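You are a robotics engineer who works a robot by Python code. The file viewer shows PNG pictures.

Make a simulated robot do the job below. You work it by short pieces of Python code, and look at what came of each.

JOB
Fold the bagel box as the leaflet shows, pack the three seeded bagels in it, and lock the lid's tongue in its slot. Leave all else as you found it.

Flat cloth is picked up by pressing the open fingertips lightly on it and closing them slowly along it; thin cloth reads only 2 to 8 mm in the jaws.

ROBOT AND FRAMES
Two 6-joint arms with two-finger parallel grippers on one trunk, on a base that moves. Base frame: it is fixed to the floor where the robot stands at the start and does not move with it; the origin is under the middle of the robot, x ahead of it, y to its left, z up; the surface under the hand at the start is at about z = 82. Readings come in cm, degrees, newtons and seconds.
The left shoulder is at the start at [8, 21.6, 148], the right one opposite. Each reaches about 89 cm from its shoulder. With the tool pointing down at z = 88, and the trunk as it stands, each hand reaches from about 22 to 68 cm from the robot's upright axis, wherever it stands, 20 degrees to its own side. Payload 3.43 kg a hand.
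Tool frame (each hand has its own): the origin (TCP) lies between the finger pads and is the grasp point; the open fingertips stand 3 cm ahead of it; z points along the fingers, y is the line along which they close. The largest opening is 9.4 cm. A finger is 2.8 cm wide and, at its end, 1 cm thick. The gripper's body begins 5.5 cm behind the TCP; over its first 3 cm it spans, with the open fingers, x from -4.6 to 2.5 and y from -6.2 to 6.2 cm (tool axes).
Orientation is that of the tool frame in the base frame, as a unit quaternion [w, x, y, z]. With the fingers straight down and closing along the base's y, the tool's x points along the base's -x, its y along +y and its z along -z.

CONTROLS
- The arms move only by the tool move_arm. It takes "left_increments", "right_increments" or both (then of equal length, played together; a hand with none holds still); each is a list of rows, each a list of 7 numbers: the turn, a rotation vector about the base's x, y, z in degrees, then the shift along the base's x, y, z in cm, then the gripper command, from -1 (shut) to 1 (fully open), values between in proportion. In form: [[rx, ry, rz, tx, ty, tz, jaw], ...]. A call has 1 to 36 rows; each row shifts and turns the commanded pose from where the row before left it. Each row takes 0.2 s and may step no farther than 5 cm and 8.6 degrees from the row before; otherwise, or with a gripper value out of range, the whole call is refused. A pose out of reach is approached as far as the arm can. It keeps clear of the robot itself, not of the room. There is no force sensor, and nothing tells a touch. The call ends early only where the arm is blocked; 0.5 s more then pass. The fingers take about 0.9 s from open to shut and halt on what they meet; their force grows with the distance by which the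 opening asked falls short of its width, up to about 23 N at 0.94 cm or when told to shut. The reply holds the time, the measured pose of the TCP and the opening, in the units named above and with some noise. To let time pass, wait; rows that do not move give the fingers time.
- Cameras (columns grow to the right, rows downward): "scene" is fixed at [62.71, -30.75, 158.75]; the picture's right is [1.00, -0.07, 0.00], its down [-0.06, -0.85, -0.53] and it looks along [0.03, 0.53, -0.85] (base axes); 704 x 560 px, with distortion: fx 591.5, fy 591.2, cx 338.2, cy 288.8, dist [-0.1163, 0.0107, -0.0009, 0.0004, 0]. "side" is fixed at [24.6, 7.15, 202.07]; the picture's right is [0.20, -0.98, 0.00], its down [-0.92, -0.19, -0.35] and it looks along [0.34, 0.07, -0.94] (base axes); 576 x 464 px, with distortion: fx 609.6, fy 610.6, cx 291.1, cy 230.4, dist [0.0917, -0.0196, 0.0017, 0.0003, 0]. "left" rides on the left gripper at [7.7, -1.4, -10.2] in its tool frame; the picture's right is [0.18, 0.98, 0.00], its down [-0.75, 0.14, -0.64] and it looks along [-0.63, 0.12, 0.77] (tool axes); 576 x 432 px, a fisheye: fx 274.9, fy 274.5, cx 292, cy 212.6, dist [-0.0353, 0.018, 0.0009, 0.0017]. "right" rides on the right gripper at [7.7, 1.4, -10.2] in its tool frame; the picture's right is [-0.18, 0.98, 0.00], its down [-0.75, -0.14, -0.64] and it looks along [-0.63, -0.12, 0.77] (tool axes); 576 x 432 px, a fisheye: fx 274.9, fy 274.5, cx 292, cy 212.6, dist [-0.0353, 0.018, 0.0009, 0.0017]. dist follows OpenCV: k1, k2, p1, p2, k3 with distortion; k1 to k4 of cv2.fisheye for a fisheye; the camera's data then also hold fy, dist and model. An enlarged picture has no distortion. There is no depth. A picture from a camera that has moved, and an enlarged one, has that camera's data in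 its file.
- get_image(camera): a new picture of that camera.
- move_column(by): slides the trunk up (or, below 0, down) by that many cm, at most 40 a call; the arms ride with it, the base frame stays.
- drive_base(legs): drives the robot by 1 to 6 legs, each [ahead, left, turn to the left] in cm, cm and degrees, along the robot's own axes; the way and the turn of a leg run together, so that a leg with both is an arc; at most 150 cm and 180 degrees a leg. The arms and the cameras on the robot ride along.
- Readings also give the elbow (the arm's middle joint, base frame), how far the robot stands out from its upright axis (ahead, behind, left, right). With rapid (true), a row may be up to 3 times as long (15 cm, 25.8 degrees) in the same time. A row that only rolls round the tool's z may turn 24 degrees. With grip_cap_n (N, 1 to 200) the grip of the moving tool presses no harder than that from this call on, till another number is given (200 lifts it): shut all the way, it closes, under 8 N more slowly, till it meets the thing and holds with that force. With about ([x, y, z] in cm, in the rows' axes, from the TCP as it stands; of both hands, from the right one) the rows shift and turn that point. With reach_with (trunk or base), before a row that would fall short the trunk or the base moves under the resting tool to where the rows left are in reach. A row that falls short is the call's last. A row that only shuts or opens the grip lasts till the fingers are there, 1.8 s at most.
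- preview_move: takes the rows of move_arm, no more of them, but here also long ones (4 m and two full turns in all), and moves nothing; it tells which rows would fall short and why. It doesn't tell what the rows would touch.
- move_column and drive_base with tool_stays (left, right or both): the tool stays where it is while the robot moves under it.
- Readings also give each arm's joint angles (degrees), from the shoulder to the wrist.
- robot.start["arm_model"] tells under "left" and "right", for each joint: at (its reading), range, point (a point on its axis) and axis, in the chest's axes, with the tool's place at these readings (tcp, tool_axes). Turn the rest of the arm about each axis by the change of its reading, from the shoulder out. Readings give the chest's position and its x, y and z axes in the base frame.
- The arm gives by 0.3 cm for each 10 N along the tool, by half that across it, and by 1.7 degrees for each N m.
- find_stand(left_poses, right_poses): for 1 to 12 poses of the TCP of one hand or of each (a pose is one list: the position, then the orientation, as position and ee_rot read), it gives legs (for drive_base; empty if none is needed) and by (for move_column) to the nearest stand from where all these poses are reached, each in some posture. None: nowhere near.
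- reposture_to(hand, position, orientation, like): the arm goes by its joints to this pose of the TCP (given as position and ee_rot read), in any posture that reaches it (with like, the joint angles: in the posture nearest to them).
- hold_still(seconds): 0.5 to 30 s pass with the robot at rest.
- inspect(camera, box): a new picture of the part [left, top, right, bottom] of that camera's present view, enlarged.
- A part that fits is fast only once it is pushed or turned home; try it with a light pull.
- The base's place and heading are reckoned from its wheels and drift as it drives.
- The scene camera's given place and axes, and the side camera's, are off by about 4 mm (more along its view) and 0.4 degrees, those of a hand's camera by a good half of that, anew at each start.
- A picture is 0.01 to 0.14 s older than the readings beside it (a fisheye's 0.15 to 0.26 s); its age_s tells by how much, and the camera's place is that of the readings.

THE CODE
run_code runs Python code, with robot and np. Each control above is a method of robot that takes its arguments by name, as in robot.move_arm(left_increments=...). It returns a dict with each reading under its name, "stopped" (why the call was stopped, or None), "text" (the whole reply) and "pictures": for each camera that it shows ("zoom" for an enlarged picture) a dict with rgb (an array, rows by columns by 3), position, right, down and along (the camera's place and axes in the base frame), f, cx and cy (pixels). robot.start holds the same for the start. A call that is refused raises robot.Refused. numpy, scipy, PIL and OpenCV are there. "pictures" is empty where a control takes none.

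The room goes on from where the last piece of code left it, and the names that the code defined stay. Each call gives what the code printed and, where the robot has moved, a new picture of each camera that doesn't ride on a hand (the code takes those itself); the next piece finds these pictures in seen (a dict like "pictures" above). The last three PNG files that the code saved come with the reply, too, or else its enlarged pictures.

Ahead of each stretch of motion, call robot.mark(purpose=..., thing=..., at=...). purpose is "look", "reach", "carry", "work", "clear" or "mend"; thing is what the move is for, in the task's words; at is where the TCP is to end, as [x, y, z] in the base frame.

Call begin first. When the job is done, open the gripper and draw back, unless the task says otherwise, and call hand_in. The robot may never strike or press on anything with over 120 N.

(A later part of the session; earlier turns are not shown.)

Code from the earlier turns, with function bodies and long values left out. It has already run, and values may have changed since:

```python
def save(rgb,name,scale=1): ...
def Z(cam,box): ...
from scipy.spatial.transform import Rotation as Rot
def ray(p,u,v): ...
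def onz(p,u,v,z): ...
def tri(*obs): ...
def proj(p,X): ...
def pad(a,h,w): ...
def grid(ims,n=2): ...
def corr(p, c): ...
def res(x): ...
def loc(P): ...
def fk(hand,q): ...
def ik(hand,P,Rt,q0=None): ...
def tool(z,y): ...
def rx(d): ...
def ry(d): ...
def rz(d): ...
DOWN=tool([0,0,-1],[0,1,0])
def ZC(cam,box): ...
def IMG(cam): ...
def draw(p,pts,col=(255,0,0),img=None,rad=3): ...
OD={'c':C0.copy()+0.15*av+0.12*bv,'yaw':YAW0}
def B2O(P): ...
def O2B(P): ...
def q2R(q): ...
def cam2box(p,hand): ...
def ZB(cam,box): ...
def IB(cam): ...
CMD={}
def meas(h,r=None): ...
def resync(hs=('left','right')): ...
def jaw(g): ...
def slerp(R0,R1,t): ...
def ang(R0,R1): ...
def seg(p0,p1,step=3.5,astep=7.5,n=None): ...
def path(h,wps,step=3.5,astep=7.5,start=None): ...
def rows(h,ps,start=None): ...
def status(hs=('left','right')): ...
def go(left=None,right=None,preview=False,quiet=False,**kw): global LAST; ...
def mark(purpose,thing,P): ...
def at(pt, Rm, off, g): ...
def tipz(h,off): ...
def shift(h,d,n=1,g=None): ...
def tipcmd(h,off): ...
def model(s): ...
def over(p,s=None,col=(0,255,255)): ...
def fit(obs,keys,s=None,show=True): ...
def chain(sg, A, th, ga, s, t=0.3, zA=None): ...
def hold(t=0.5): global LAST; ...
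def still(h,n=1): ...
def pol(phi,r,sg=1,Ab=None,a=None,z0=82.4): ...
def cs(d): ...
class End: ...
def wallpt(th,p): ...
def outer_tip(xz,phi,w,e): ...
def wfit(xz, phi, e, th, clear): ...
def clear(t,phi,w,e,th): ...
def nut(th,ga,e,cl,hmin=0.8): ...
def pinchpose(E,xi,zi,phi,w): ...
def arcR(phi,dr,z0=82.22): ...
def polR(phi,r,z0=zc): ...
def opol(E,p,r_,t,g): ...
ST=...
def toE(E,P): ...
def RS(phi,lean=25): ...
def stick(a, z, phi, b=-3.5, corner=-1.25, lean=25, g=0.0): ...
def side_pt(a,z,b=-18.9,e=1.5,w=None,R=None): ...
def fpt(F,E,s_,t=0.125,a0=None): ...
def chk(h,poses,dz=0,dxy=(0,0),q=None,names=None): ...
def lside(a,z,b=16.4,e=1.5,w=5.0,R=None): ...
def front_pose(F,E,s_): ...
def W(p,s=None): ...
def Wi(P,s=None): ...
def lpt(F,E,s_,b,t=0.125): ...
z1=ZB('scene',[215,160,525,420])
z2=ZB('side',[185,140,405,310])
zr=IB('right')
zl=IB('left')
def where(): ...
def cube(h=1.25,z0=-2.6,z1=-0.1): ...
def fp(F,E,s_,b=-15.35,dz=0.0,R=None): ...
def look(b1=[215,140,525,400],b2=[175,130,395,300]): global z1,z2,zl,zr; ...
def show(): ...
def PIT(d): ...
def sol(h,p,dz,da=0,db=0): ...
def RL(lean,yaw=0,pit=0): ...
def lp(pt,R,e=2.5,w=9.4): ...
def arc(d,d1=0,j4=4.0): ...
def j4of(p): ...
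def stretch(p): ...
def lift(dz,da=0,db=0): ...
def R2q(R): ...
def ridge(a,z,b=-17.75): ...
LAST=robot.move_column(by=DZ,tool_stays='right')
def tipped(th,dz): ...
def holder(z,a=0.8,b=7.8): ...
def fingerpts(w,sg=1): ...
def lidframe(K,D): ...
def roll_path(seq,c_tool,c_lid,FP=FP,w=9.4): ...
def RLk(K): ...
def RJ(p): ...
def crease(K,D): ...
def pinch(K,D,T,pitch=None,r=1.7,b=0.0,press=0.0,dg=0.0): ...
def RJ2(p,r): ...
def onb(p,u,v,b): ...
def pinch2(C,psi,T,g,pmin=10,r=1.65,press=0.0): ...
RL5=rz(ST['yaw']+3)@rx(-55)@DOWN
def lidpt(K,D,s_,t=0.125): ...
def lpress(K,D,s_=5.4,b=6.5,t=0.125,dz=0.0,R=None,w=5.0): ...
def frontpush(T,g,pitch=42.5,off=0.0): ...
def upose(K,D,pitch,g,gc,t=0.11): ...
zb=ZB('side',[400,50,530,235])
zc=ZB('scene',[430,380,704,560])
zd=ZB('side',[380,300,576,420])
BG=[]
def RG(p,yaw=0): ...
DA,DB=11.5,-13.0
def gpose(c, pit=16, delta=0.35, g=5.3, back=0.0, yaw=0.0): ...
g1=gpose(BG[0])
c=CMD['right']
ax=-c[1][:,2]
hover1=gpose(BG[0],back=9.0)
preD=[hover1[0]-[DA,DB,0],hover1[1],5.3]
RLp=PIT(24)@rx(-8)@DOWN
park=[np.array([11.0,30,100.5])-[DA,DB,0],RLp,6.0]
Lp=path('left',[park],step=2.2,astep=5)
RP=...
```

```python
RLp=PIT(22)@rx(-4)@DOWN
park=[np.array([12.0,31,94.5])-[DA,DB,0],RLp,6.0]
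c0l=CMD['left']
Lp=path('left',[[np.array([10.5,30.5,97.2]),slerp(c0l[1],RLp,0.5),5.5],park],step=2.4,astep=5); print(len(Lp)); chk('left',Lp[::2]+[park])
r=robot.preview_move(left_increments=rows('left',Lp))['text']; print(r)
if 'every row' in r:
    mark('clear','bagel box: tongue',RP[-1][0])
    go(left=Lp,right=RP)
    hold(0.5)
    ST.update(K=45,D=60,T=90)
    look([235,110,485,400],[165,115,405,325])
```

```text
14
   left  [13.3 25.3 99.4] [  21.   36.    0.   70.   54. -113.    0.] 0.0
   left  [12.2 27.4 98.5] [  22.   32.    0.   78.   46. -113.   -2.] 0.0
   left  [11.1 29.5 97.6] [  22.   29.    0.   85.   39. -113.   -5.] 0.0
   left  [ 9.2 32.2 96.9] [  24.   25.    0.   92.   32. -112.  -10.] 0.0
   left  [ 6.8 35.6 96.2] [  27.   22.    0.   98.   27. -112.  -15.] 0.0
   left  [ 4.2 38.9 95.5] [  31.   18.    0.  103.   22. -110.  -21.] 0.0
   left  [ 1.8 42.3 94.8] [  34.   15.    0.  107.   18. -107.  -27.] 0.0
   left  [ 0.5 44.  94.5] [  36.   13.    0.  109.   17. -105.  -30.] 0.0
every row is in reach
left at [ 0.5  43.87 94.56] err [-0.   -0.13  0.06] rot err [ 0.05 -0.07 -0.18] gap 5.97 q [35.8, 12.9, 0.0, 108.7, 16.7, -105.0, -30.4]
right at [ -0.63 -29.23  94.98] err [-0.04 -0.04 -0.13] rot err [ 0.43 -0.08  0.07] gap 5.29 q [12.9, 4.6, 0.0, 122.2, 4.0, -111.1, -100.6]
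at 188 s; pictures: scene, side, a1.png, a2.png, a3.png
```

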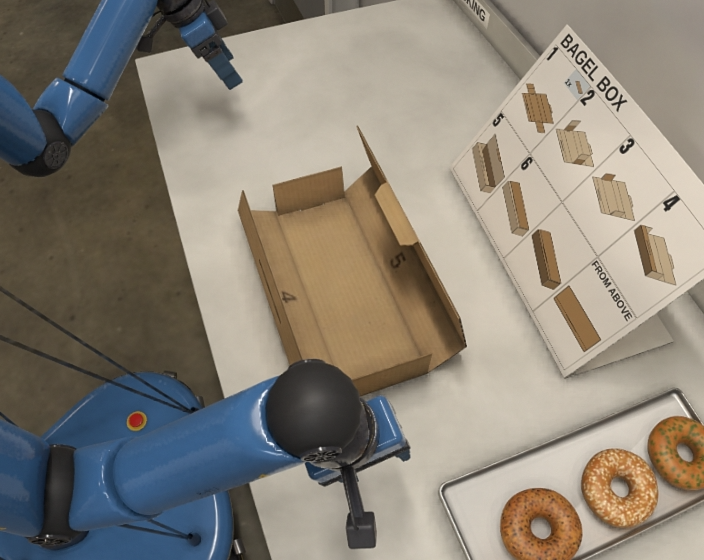

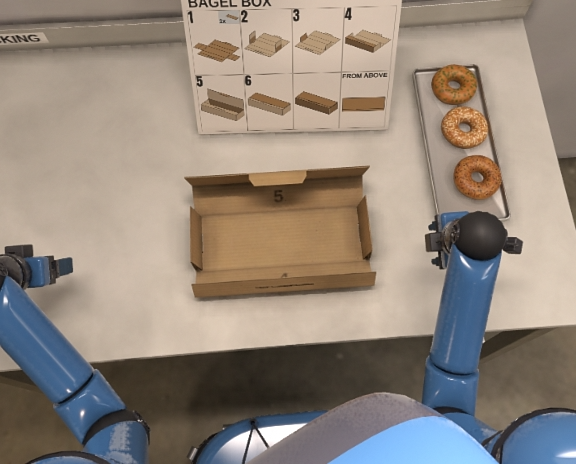

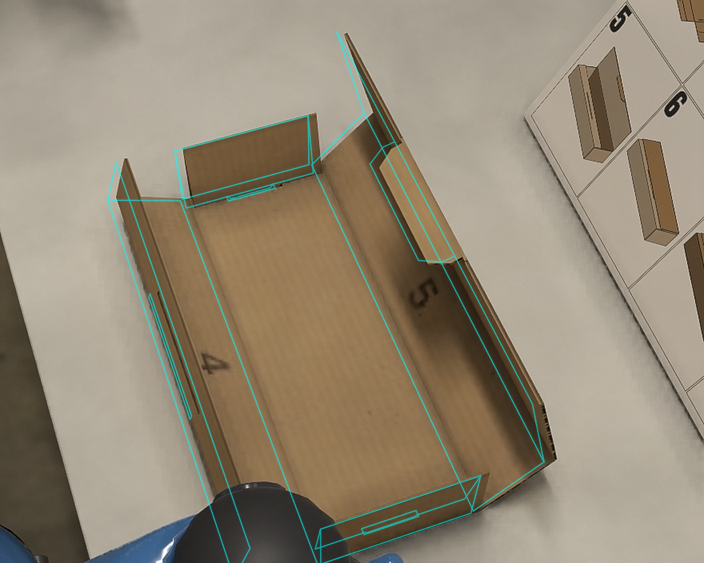

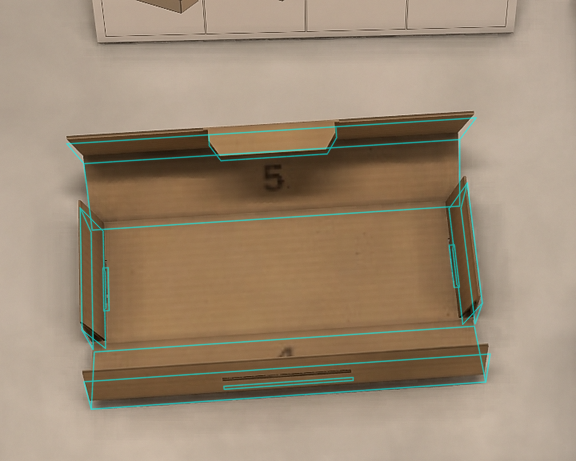

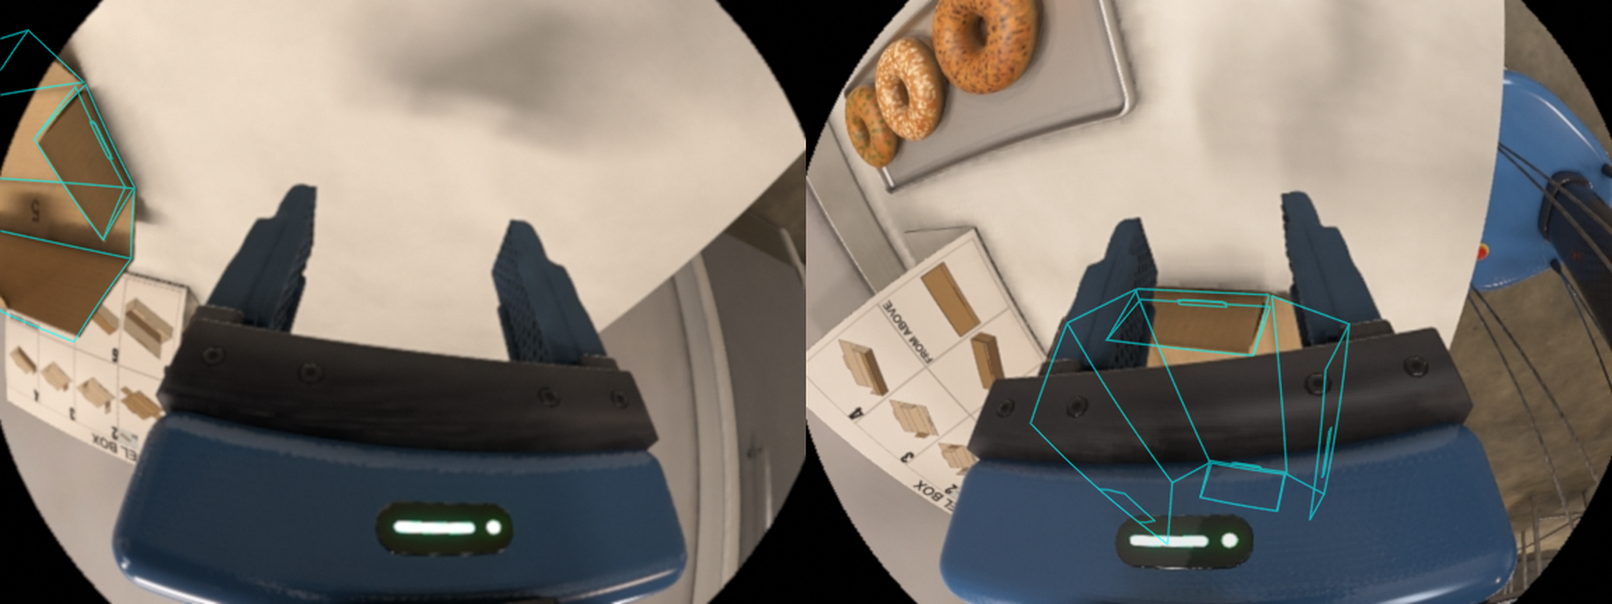

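```python
obs=[('LBf',z1,183,149),('LBb',z1,316,114),('RBb',z1,488,475),('K1r',z1,555,460),('K2l',z1,345,33),('K2r',z1,545,403),('F2l',z1,125,158),('F1l',z1,117,197),
('K2l',z2,67,137),('K2r',z2,473,112),('LBb',z2,79,201),('RBb',z2,465,177),('RBf',z2,483,297),('F2l',z2,82,372),('F2r',z2,488,345),('F1l',z2,91,404),('F1r',z2,485,377),
('T2l',z2,218,155),('T2r',z2,327,148),('T2l',z1,379,167),('T2r',z1,425,262),('T0l',z2,208,130),('T0r',z2,336,122)]
s=fit(obs,['a','b','yaw','K','D','T','F','E']); ST.update(s); show()
zr0=zr; zl0=zl
print(LAST['robot x, y, heading'])
```

```text
{'a': 7.32, 'b': 0.26, 'yaw': -0.54, 'K': 40.47, 'D': 65.93, 'T': 90.83, 'F': 22.85, 'E': 87.73} res [0.11 0.11 0.15 0.02 0.04 0.26 0.13 0.2  0.06 0.12 0.08 0.12 0.18 0.11 0.05 0.21 0.15 0.2  0.08 0.07 0.17 0.09 0.13]
[13.89, 1.55, 16.6]
at 188 s; pictures: a1.png, a2.png, a3.png
```

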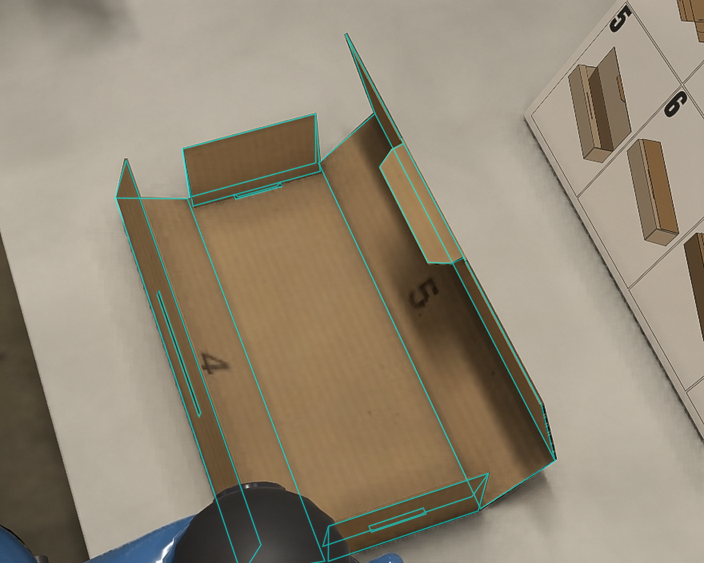

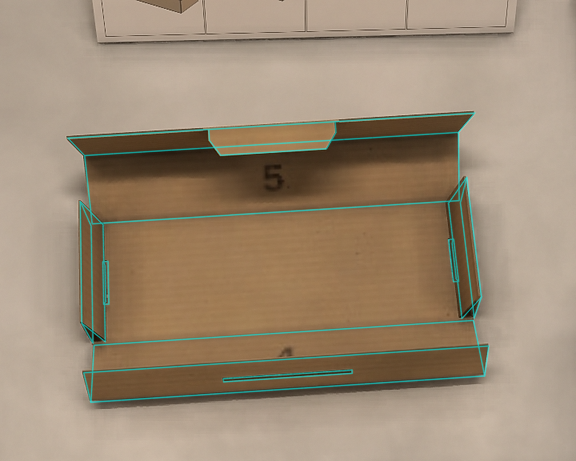

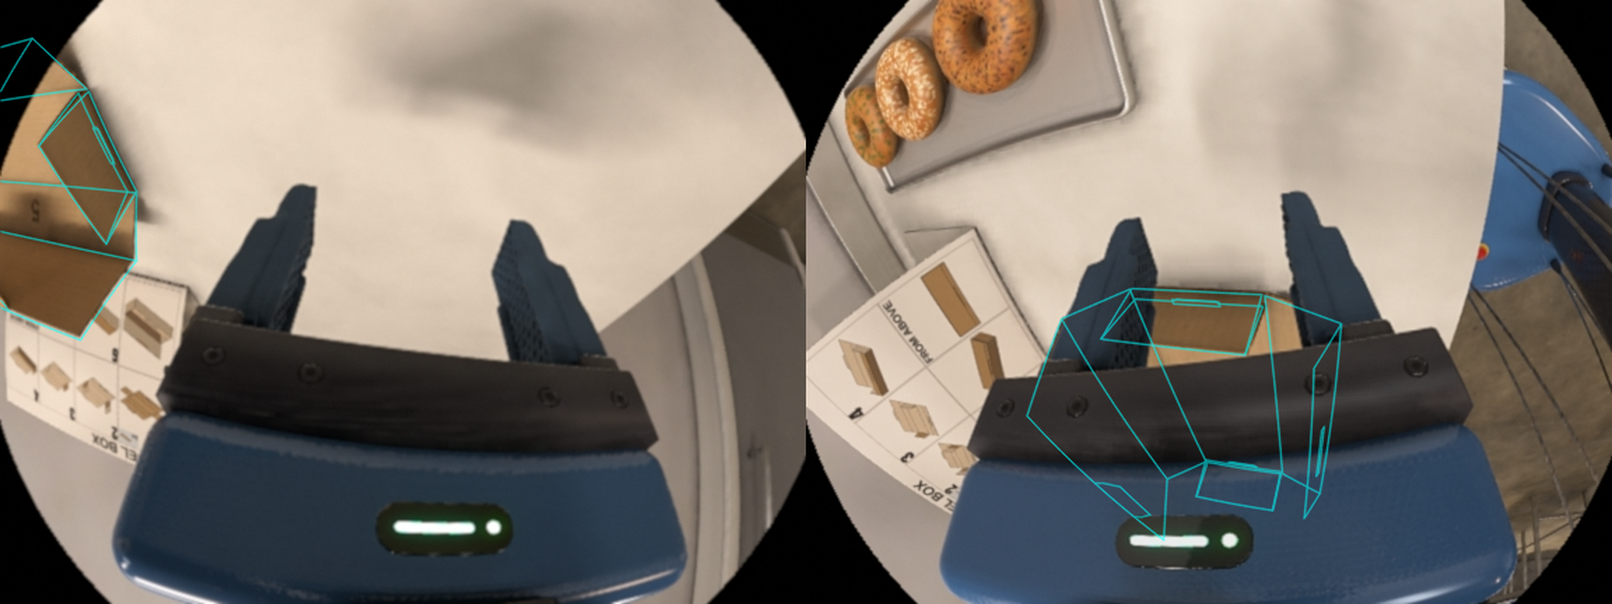

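```python
hd=LAST['robot x, y, heading'][2]-OD['yaw']; v=rz(-hd)@np.array([DA,DB,0]); print(v)
before={h:meas(h) for h in('left','right')}; ch0=O2B(LAST['chest position'])
mark('reach','poppy bagel',hover1[0])
LAST=robot.drive_base(legs=[[float(v[0]),float(v[1]),0.0]]); print(LAST['stopped'],LAST['robot x, y, heading'])
hold(0.5); CH=O2B(LAST['chest position']); print(CH,CH-ch0)
for h in('left','right'): print(h,meas(h)[0],meas(h)[0]-before[h][0],np.degrees(Rot.from_matrix(meas(h)[1]@before[h][1].T).as_rotvec()))
zr=IB('right'); zl=IB('left')
im=draw(zr,BG,img=over(zr)); save(grid([over(zl),im]),'a3.png',1.4)
```

```text
[ 11.38 -13.1    0.  ]
None [28.12, -8.0, 16.7]
[-36.45 -13.61 134.54] [ 11.43 -13.33   0.17]
left [11.58 30.86 94.45] [ 11.06 -13.01  -0.08] [-0.04  0.01  0.22]
right [ 10.71 -42.28  94.96] [ 11.33 -13.06  -0.04] [-0.02  0.    0.16]
at 191 s; pictures: scene, side, a3.png
```

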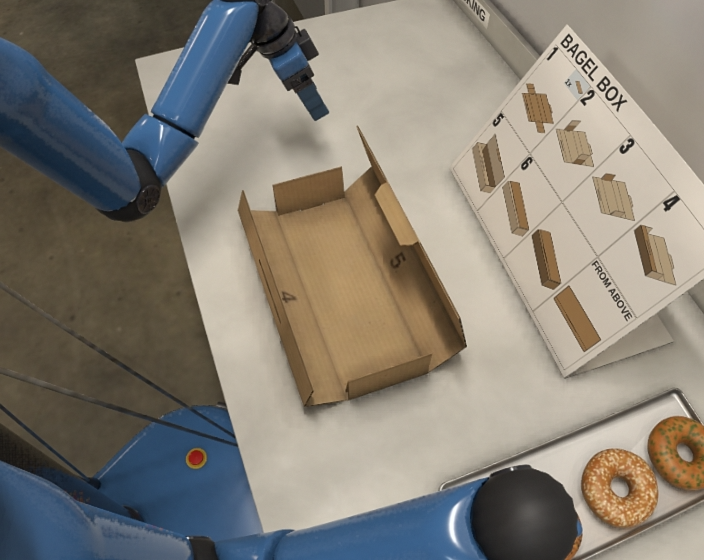

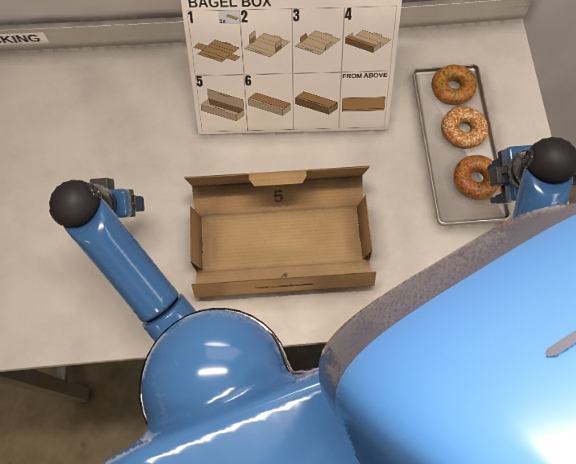

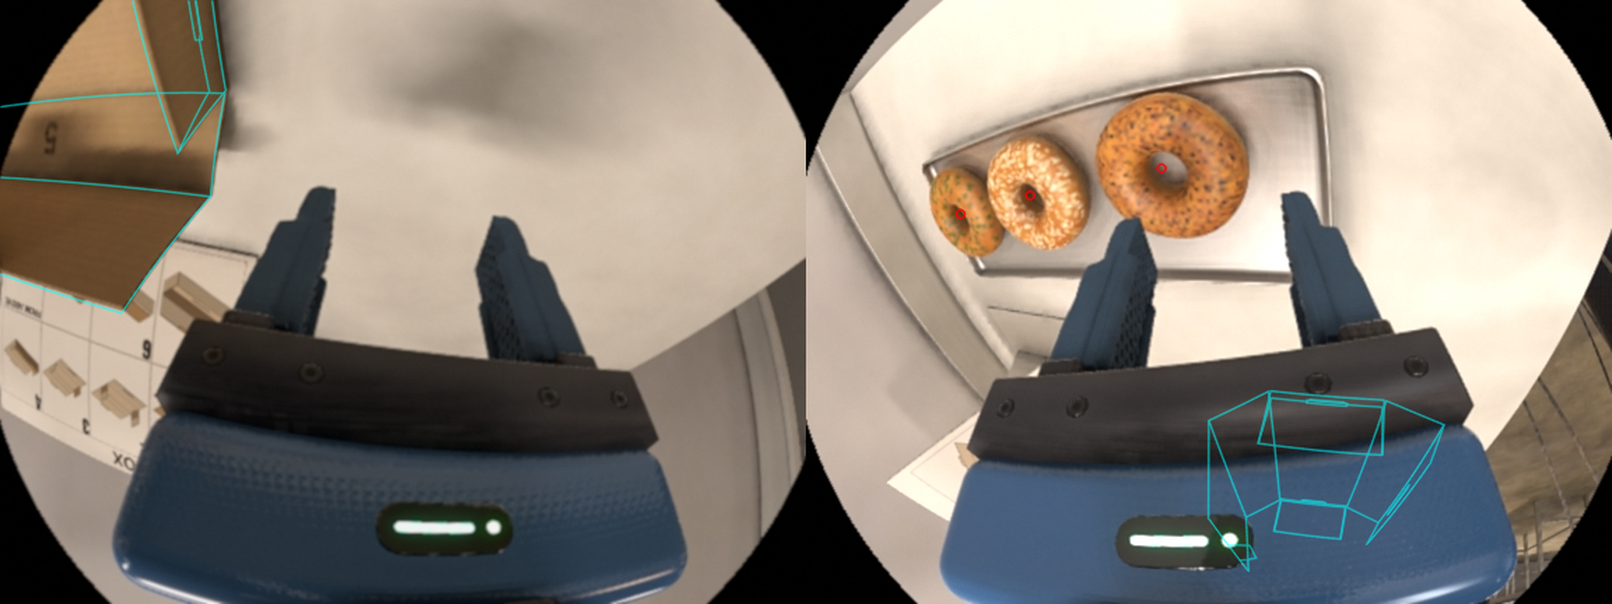

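```python
zR=ZB('right',[130,40,400,220]); zL=ZB('left',[40,30,200,240])
def ring(c,r,n=40,dz=0): return [np.array(c)+[r*np.cos(t),r*np.sin(t),dz] for t in np.linspace(0,2*np.pi,n,endpoint=False)]
im=zR['rgb'].copy()
for c_,d_ in zip(BG,(10.05,10.25,10.24)): im=draw(zR,ring(c_,d_/2)+ring(c_,1.33,16),(0,255,255),im,rad=1)
save(im,'a1.png',1.8); save(over(zL),'a2.png',1.5)
```

```text
at 191 s; pictures: a1.png, a2.png
```

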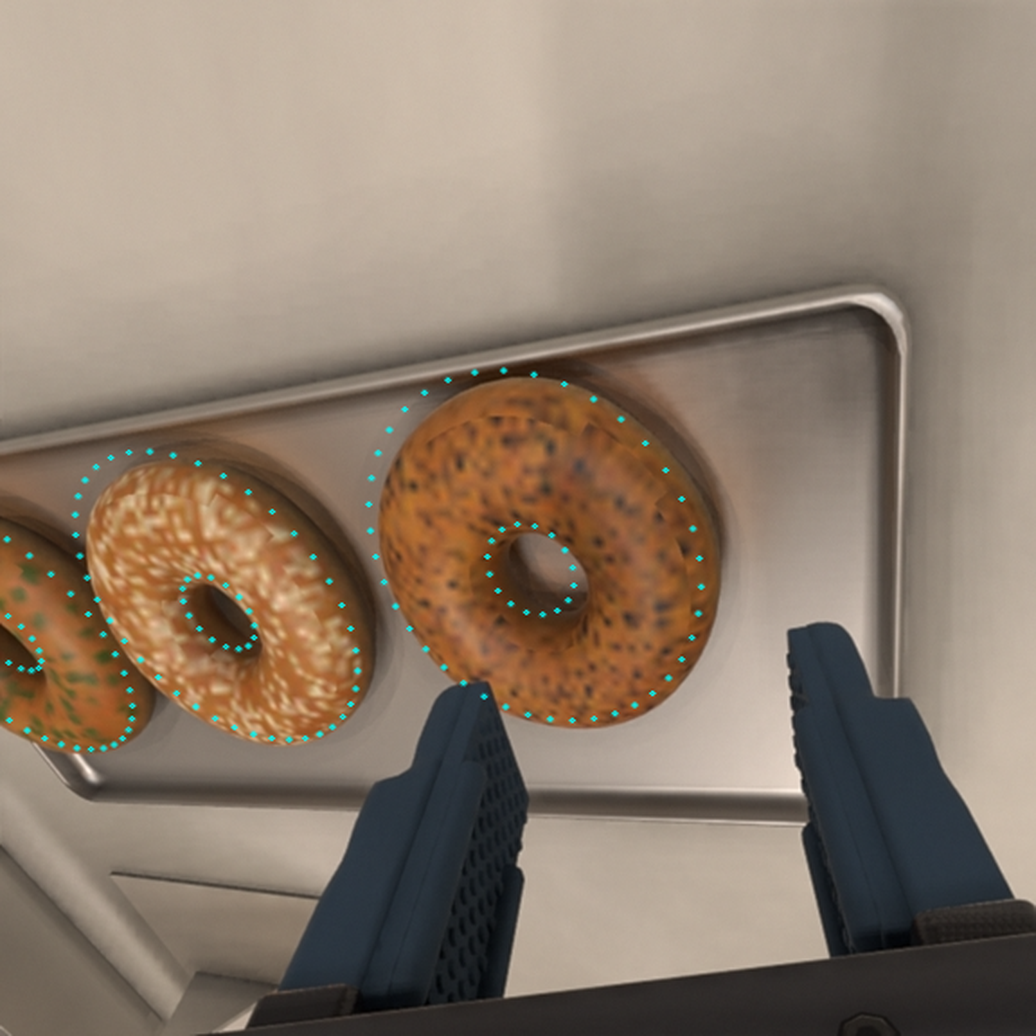

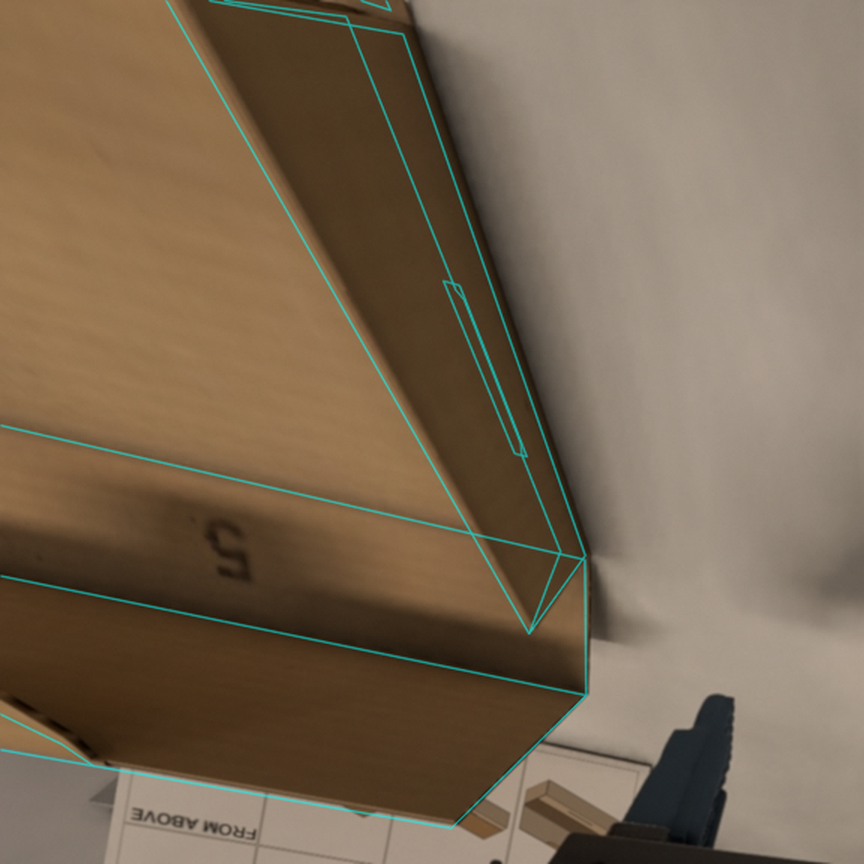

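```python
zs=ZB('side',[450,130,550,215]); zt=ZB('side',[80,165,160,230]); zu=ZB('scene',[260,20,350,130])
def tips(h):
    P_,R_=meas(h); g=LAST[h+'_finger_gap']/2
    return [P_+R_@np.array([x,y,3]) for x in(-1.25,1.25) for y in(-g,g)]
save(draw(zs,tips('right')),'a1.png',1.5); save(draw(zt,tips('left')),'a2.png',1.3); save(draw(zu,tips('left')),'a3.png',1.2)
```

```text
at 191 s; pictures: a1.png, a2.png, a3.png
```

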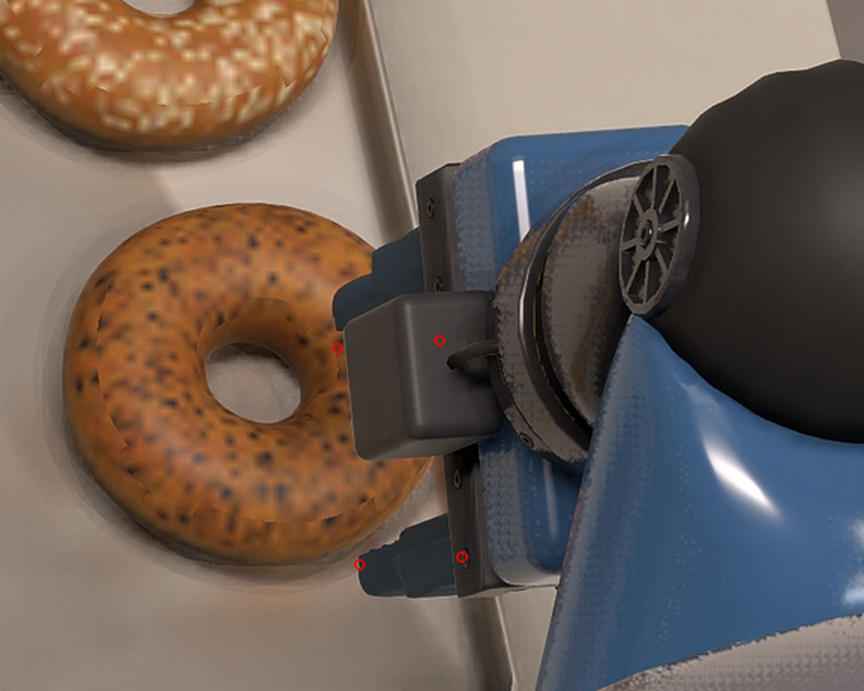

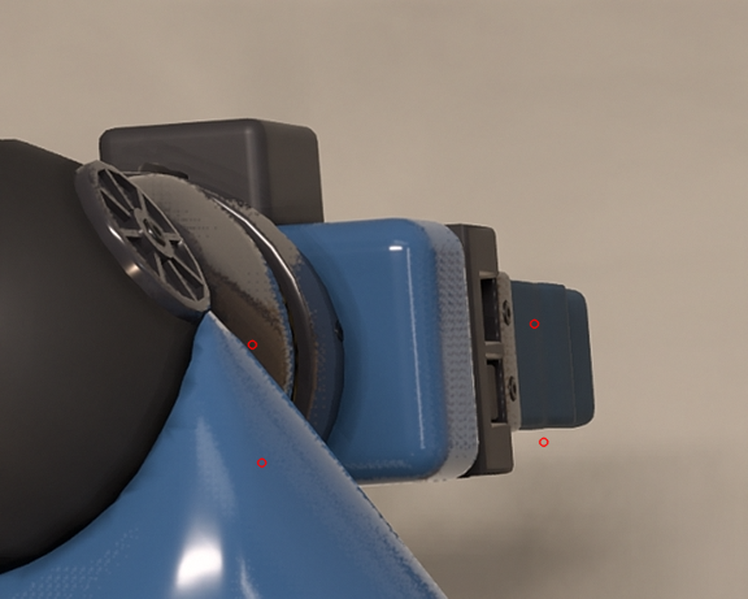

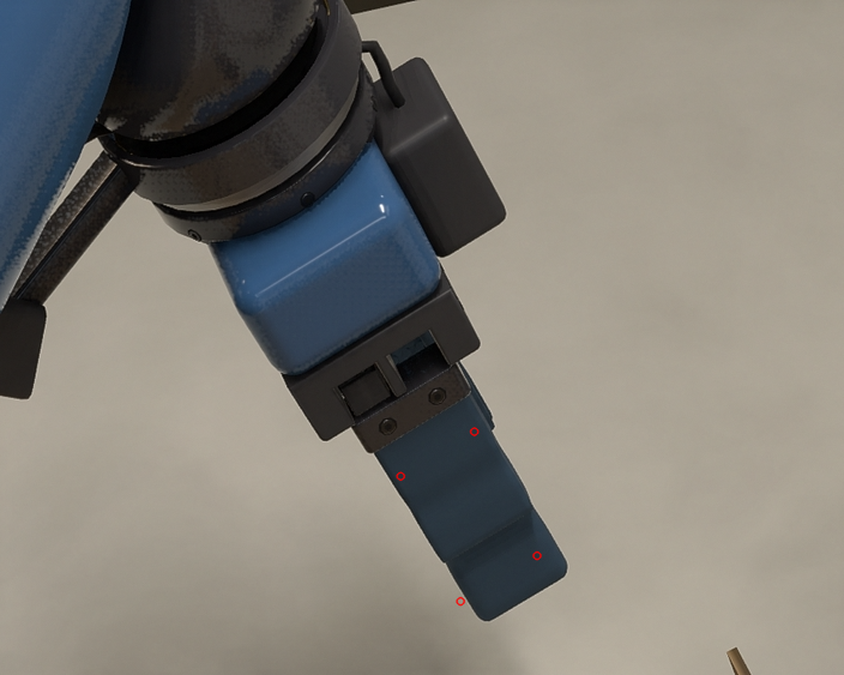

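```python
errs={h:before[h][0]-CMD[h][0] for h in('left','right')}; print(errs)
OD['c']=OD['c']-rz(OD['yaw'])@np.array([0.36,-0.1,0])
for h in('left','right'):
    CMD[h]=[meas(h)[0]-errs[h]*0.7,rz(0.1)@CMD[h][1],CMD[h][2]]
CH=O2B(LAST['chest position']); print(CMD['right'][0],hover1[0])
g1=gpose(BG[0],back=2.6)
mark('reach','poppy bagel',gpose(BG[0])[0])
go(right=path('right',[g1+[2.5]]))
hold(0.5)
def bagelview(cs_,box=[190,90,420,300]):
    global zR
    zR=ZB('right',box); im=zR['rgb'].copy()
    for c_ in cs_: im=draw(zR,ring(c_,5.08)+ring(c_,1.33,16),(0,255,255),im,rad=1)
    im=draw(zR,tips('right'),img=im); save(im,'a1.png',1.8)
bagelview(BG[:1],[170,50,400,260])
```

```text
{'left': array([ 0.02, -0.13,  0.03]), 'right': array([-0.04, -0.02, -0.11])}
[ 11.1  -42.36  95.04] [ 10.91 -42.19  95.11]
right at [ 12.76 -42.23  88.85] err [ 0.08 -0.04 -0.11] rot err [ 0.25 -0.05  0.2 ] gap 5.29 q [12.2, 2.7, 0.0, 112.4, 3.6, -99.4, -100.8]
at 192 s; pictures: scene, side, a1.png
```

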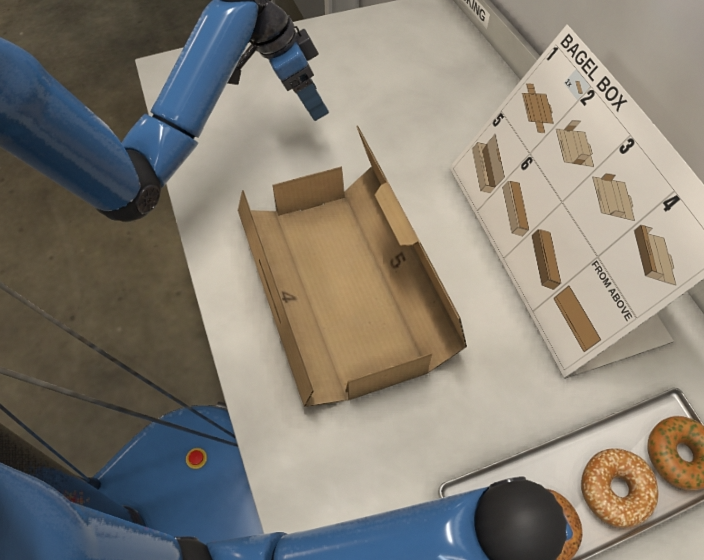

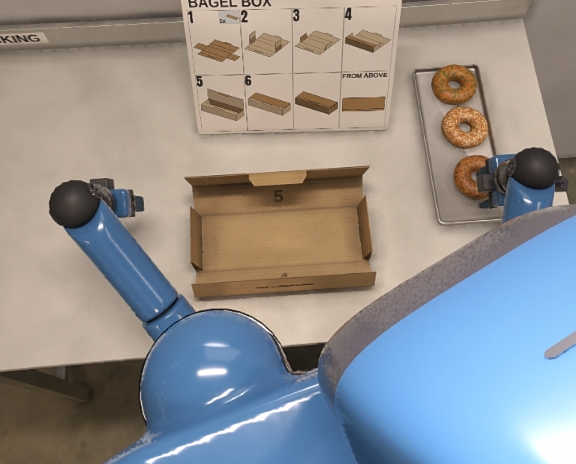

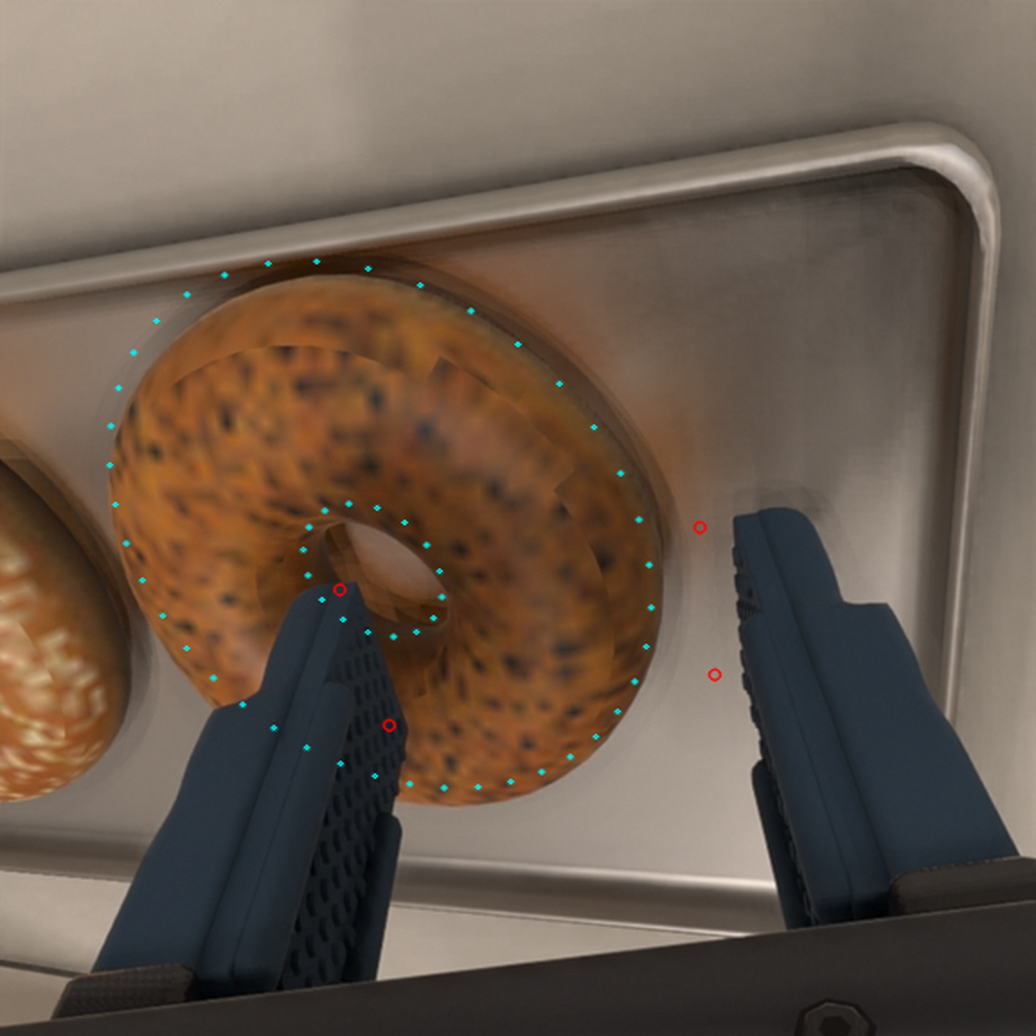

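```python
g1=gpose(BG[0]+[0.03,-0.03,0.05])
go(right=path('right',[g1+[0.9]]))
go(right=[[g1[0],g1[1],0.0]],grip_cap_n=12)
hold(0.5); status(['right'])
bagelview(BG[:1],[170,70,400,280])
```

```text
right at [ 13.41 -42.2   86.7 ] err [-0.01  0.02  0.19] rot err [ 0.26 -0.47  0.3 ] gap 5.29 q [12.0, 2.6, 0.0, 108.2, 3.5, -94.7, -100.9]
right at [ 13.6  -42.32  86.74] err [ 0.17 -0.09  0.23] rot err [ 0.11 -0.87  0.37] gap 2.0 q [12.0, 2.7, 0.0, 108.2, 3.5, -94.3, -101.0]
right at [ 13.59 -42.34  86.73] err [ 0.16 -0.12  0.22] rot err [ 0.42 -0.98 -0.17] gap 1.85 q [12.1, 2.6, 0.0, 108.2, 3.8, -94.3, -100.6]
at 196 s; pictures: scene, side, a1.png
```

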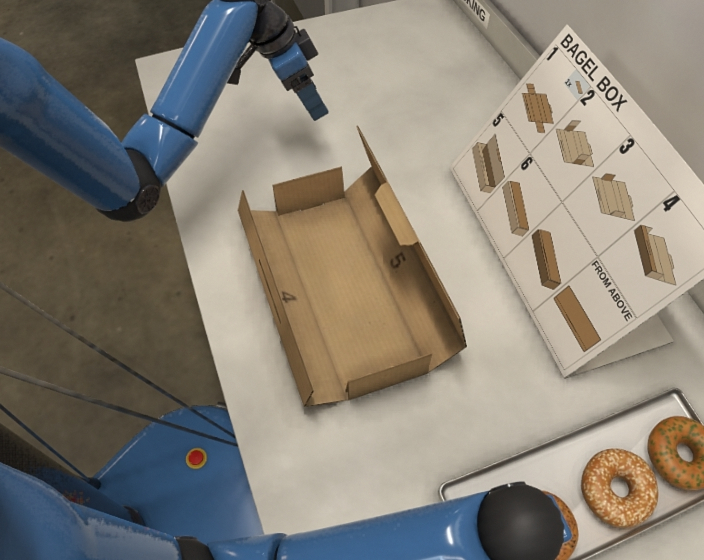

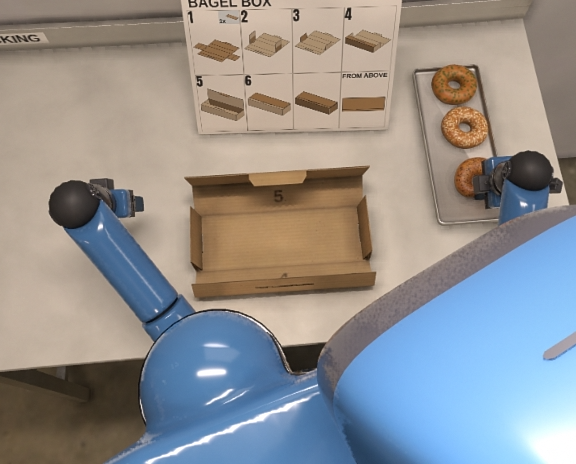

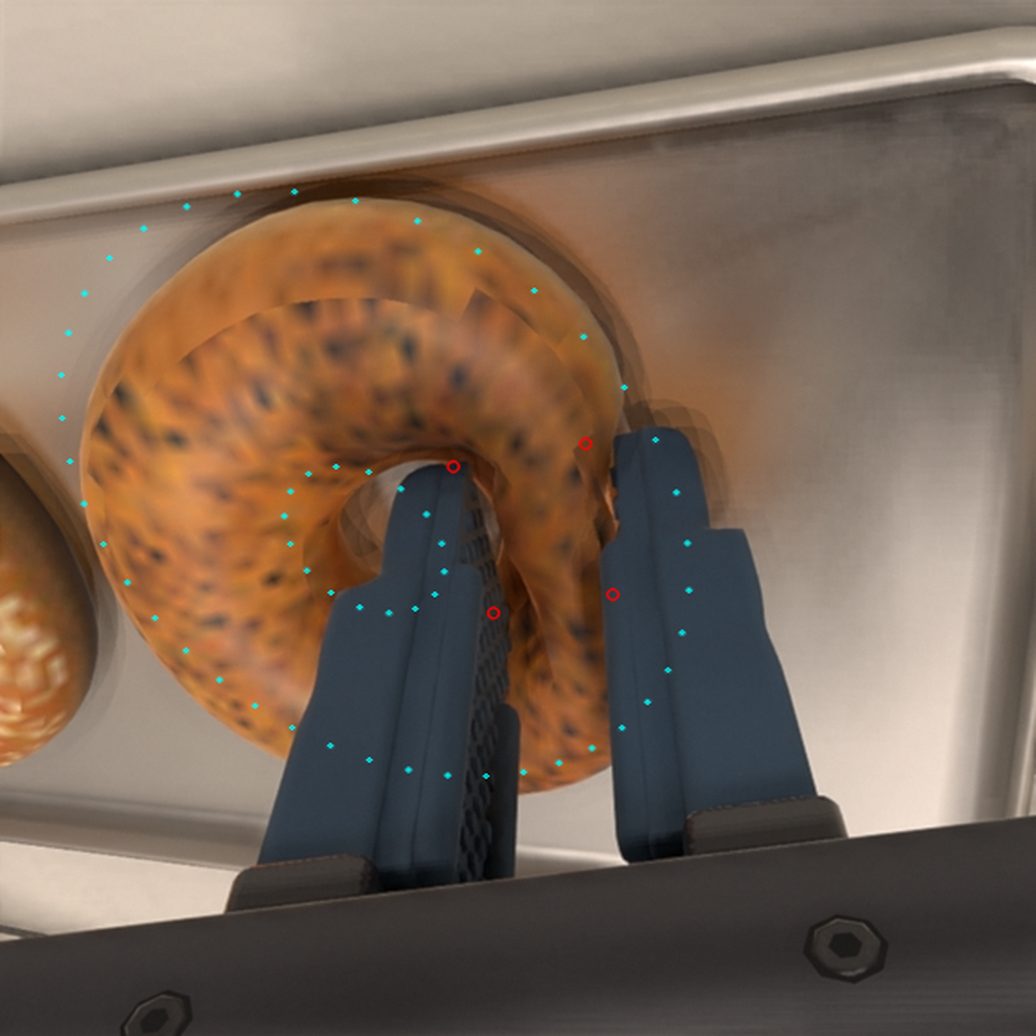

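```python
c=CMD['right']
mark('mend','poppy bagel',c[0])
go(right=[[c[0],c[1],2.95]],grip_cap_n=6)
hold(0.5); status(['right'])
bagelview(BG[:1],[170,70,400,280])
```

```text
right at [ 13.52 -42.18  86.68] err [0.1  0.04 0.17] rot err [ 0.49 -0.91  0.  ] gap 3.0 q [12.1, 2.6, 0.0, 108.3, 3.7, -94.4, -100.6]
right at [ 13.53 -42.18  86.68] err [0.1  0.04 0.17] rot err [ 0.49 -0.91  0.  ] gap 3.0 q [12.1, 2.6, 0.0, 108.3, 3.7, -94.4, -100.6]
at 198 s; pictures: scene, side, a1.png
```

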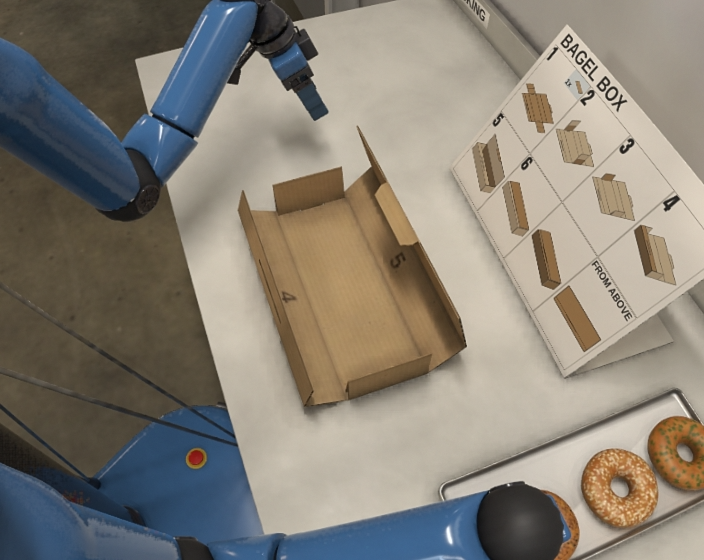

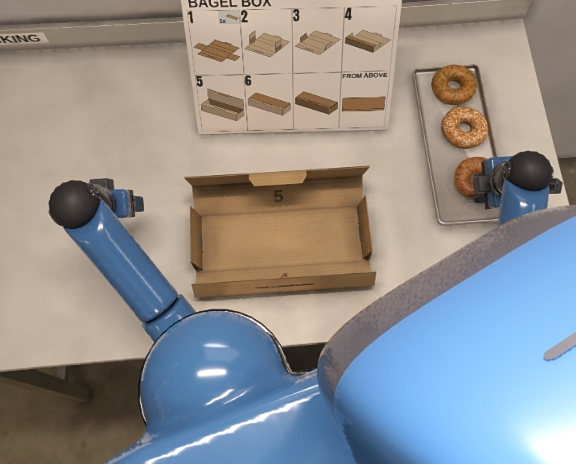

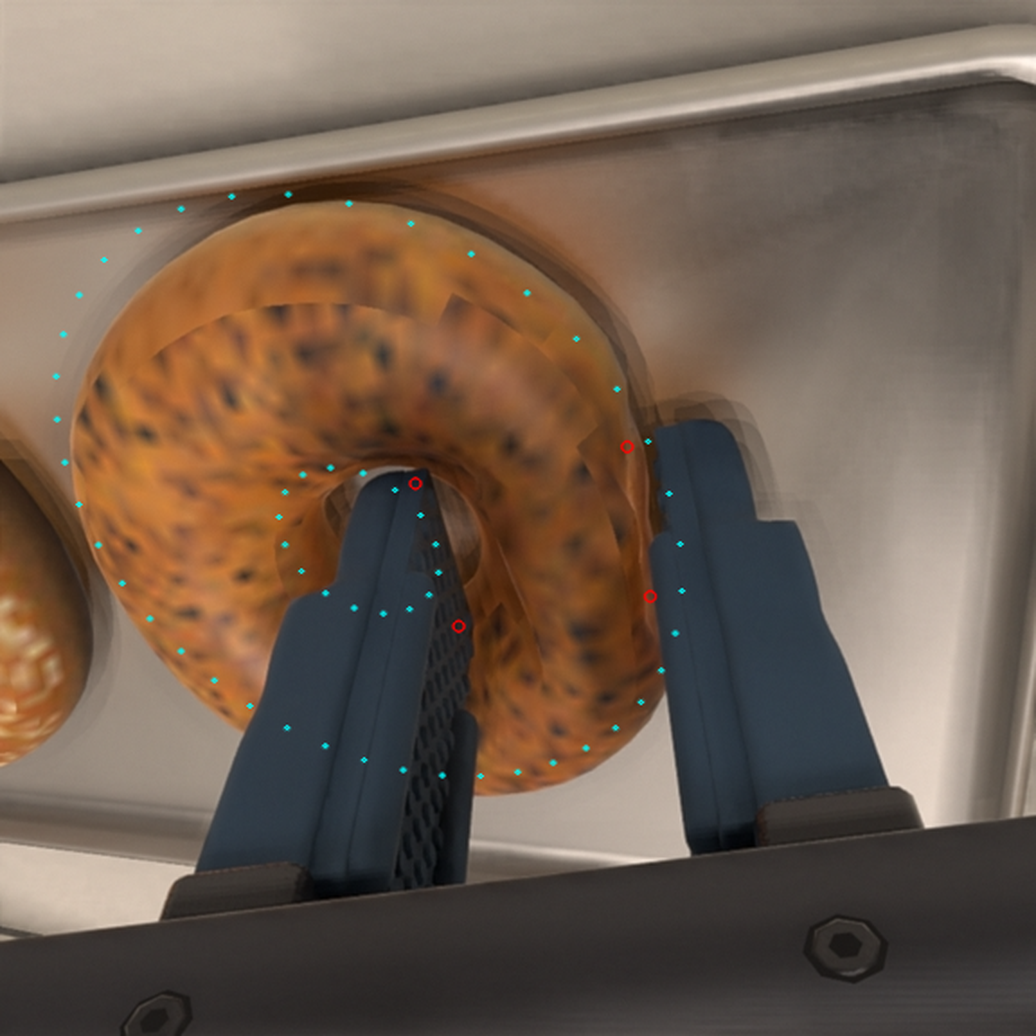

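```python
c=CMD['right']; GB=2.6
relB=(BG[0]+[-0.3,0,0])-c[0]     # bagel centre from the TCP
def place(b,dz=0.0,pit=16,g=None,a=0.0):
    cen=W([a,b,0]); cen[2]=BG[0][2]+dz; R=RG(pit,ST['yaw']); return [cen-R@(RG(16).T@relB),R,GB if g is None else g]
RP=[[c[0],c[1],GB],[c[0],c[1],GB]]+path('right',[[c[0]+[0,0,0.6],c[1],GB],[c[0]+[-0.2,0.2,2.6],c[1],GB],[c[0]+[-2.0,2,6.5],RG(18),GB,2.6],place(-33,9.0,19,a=2.0)+[2.8]],start=[c[0],c[1],GB])
chk('right',RP[-2:])
mark('carry','poppy bagel',place(10.9)[0])
go(right=RP)
hold(0.5)
zR=ZB('right',[170,70,400,280]); zs=ZB('side',[340,140,500,290]); zc=ZB('scene',[330,380,600,560])
cen=meas('right')[0]+meas('right')[1]@(RG(16).T@relB); print(cen)
save(draw(zR,ring(cen,5.08)+ring(cen,1.33,16),(0,255,255),rad=1),'a1.png',1.5); save(draw(zs,ring(cen,5.08),(0,255,255),rad=1),'a2.png',1.5); save(draw(zc,ring(cen,5.08),(0,255,255),rad=1),'a3.png',1.2)
```

```text
right  [  6.8 -34.6  94.7] [  -1.   -4.    0.  131.   -1. -108.  -89.] 0.0
   right  [  5.3 -32.8  95.3] [  -5.   -6.    0.  134.   -2. -109.  -85.] 0.0
right at [  5.37 -32.76  95.29] err [ 0.1  -0.01 -0.03] rot err [0.35 0.05 0.16] gap 2.81 q [-4.4, -6.6, 0.0, 134.6, -1.5, -109.0, -85.5]
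[  9.11 -32.73  92.88]
at 201 s; pictures: scene, side, a1.png, a2.png, a3.png
```

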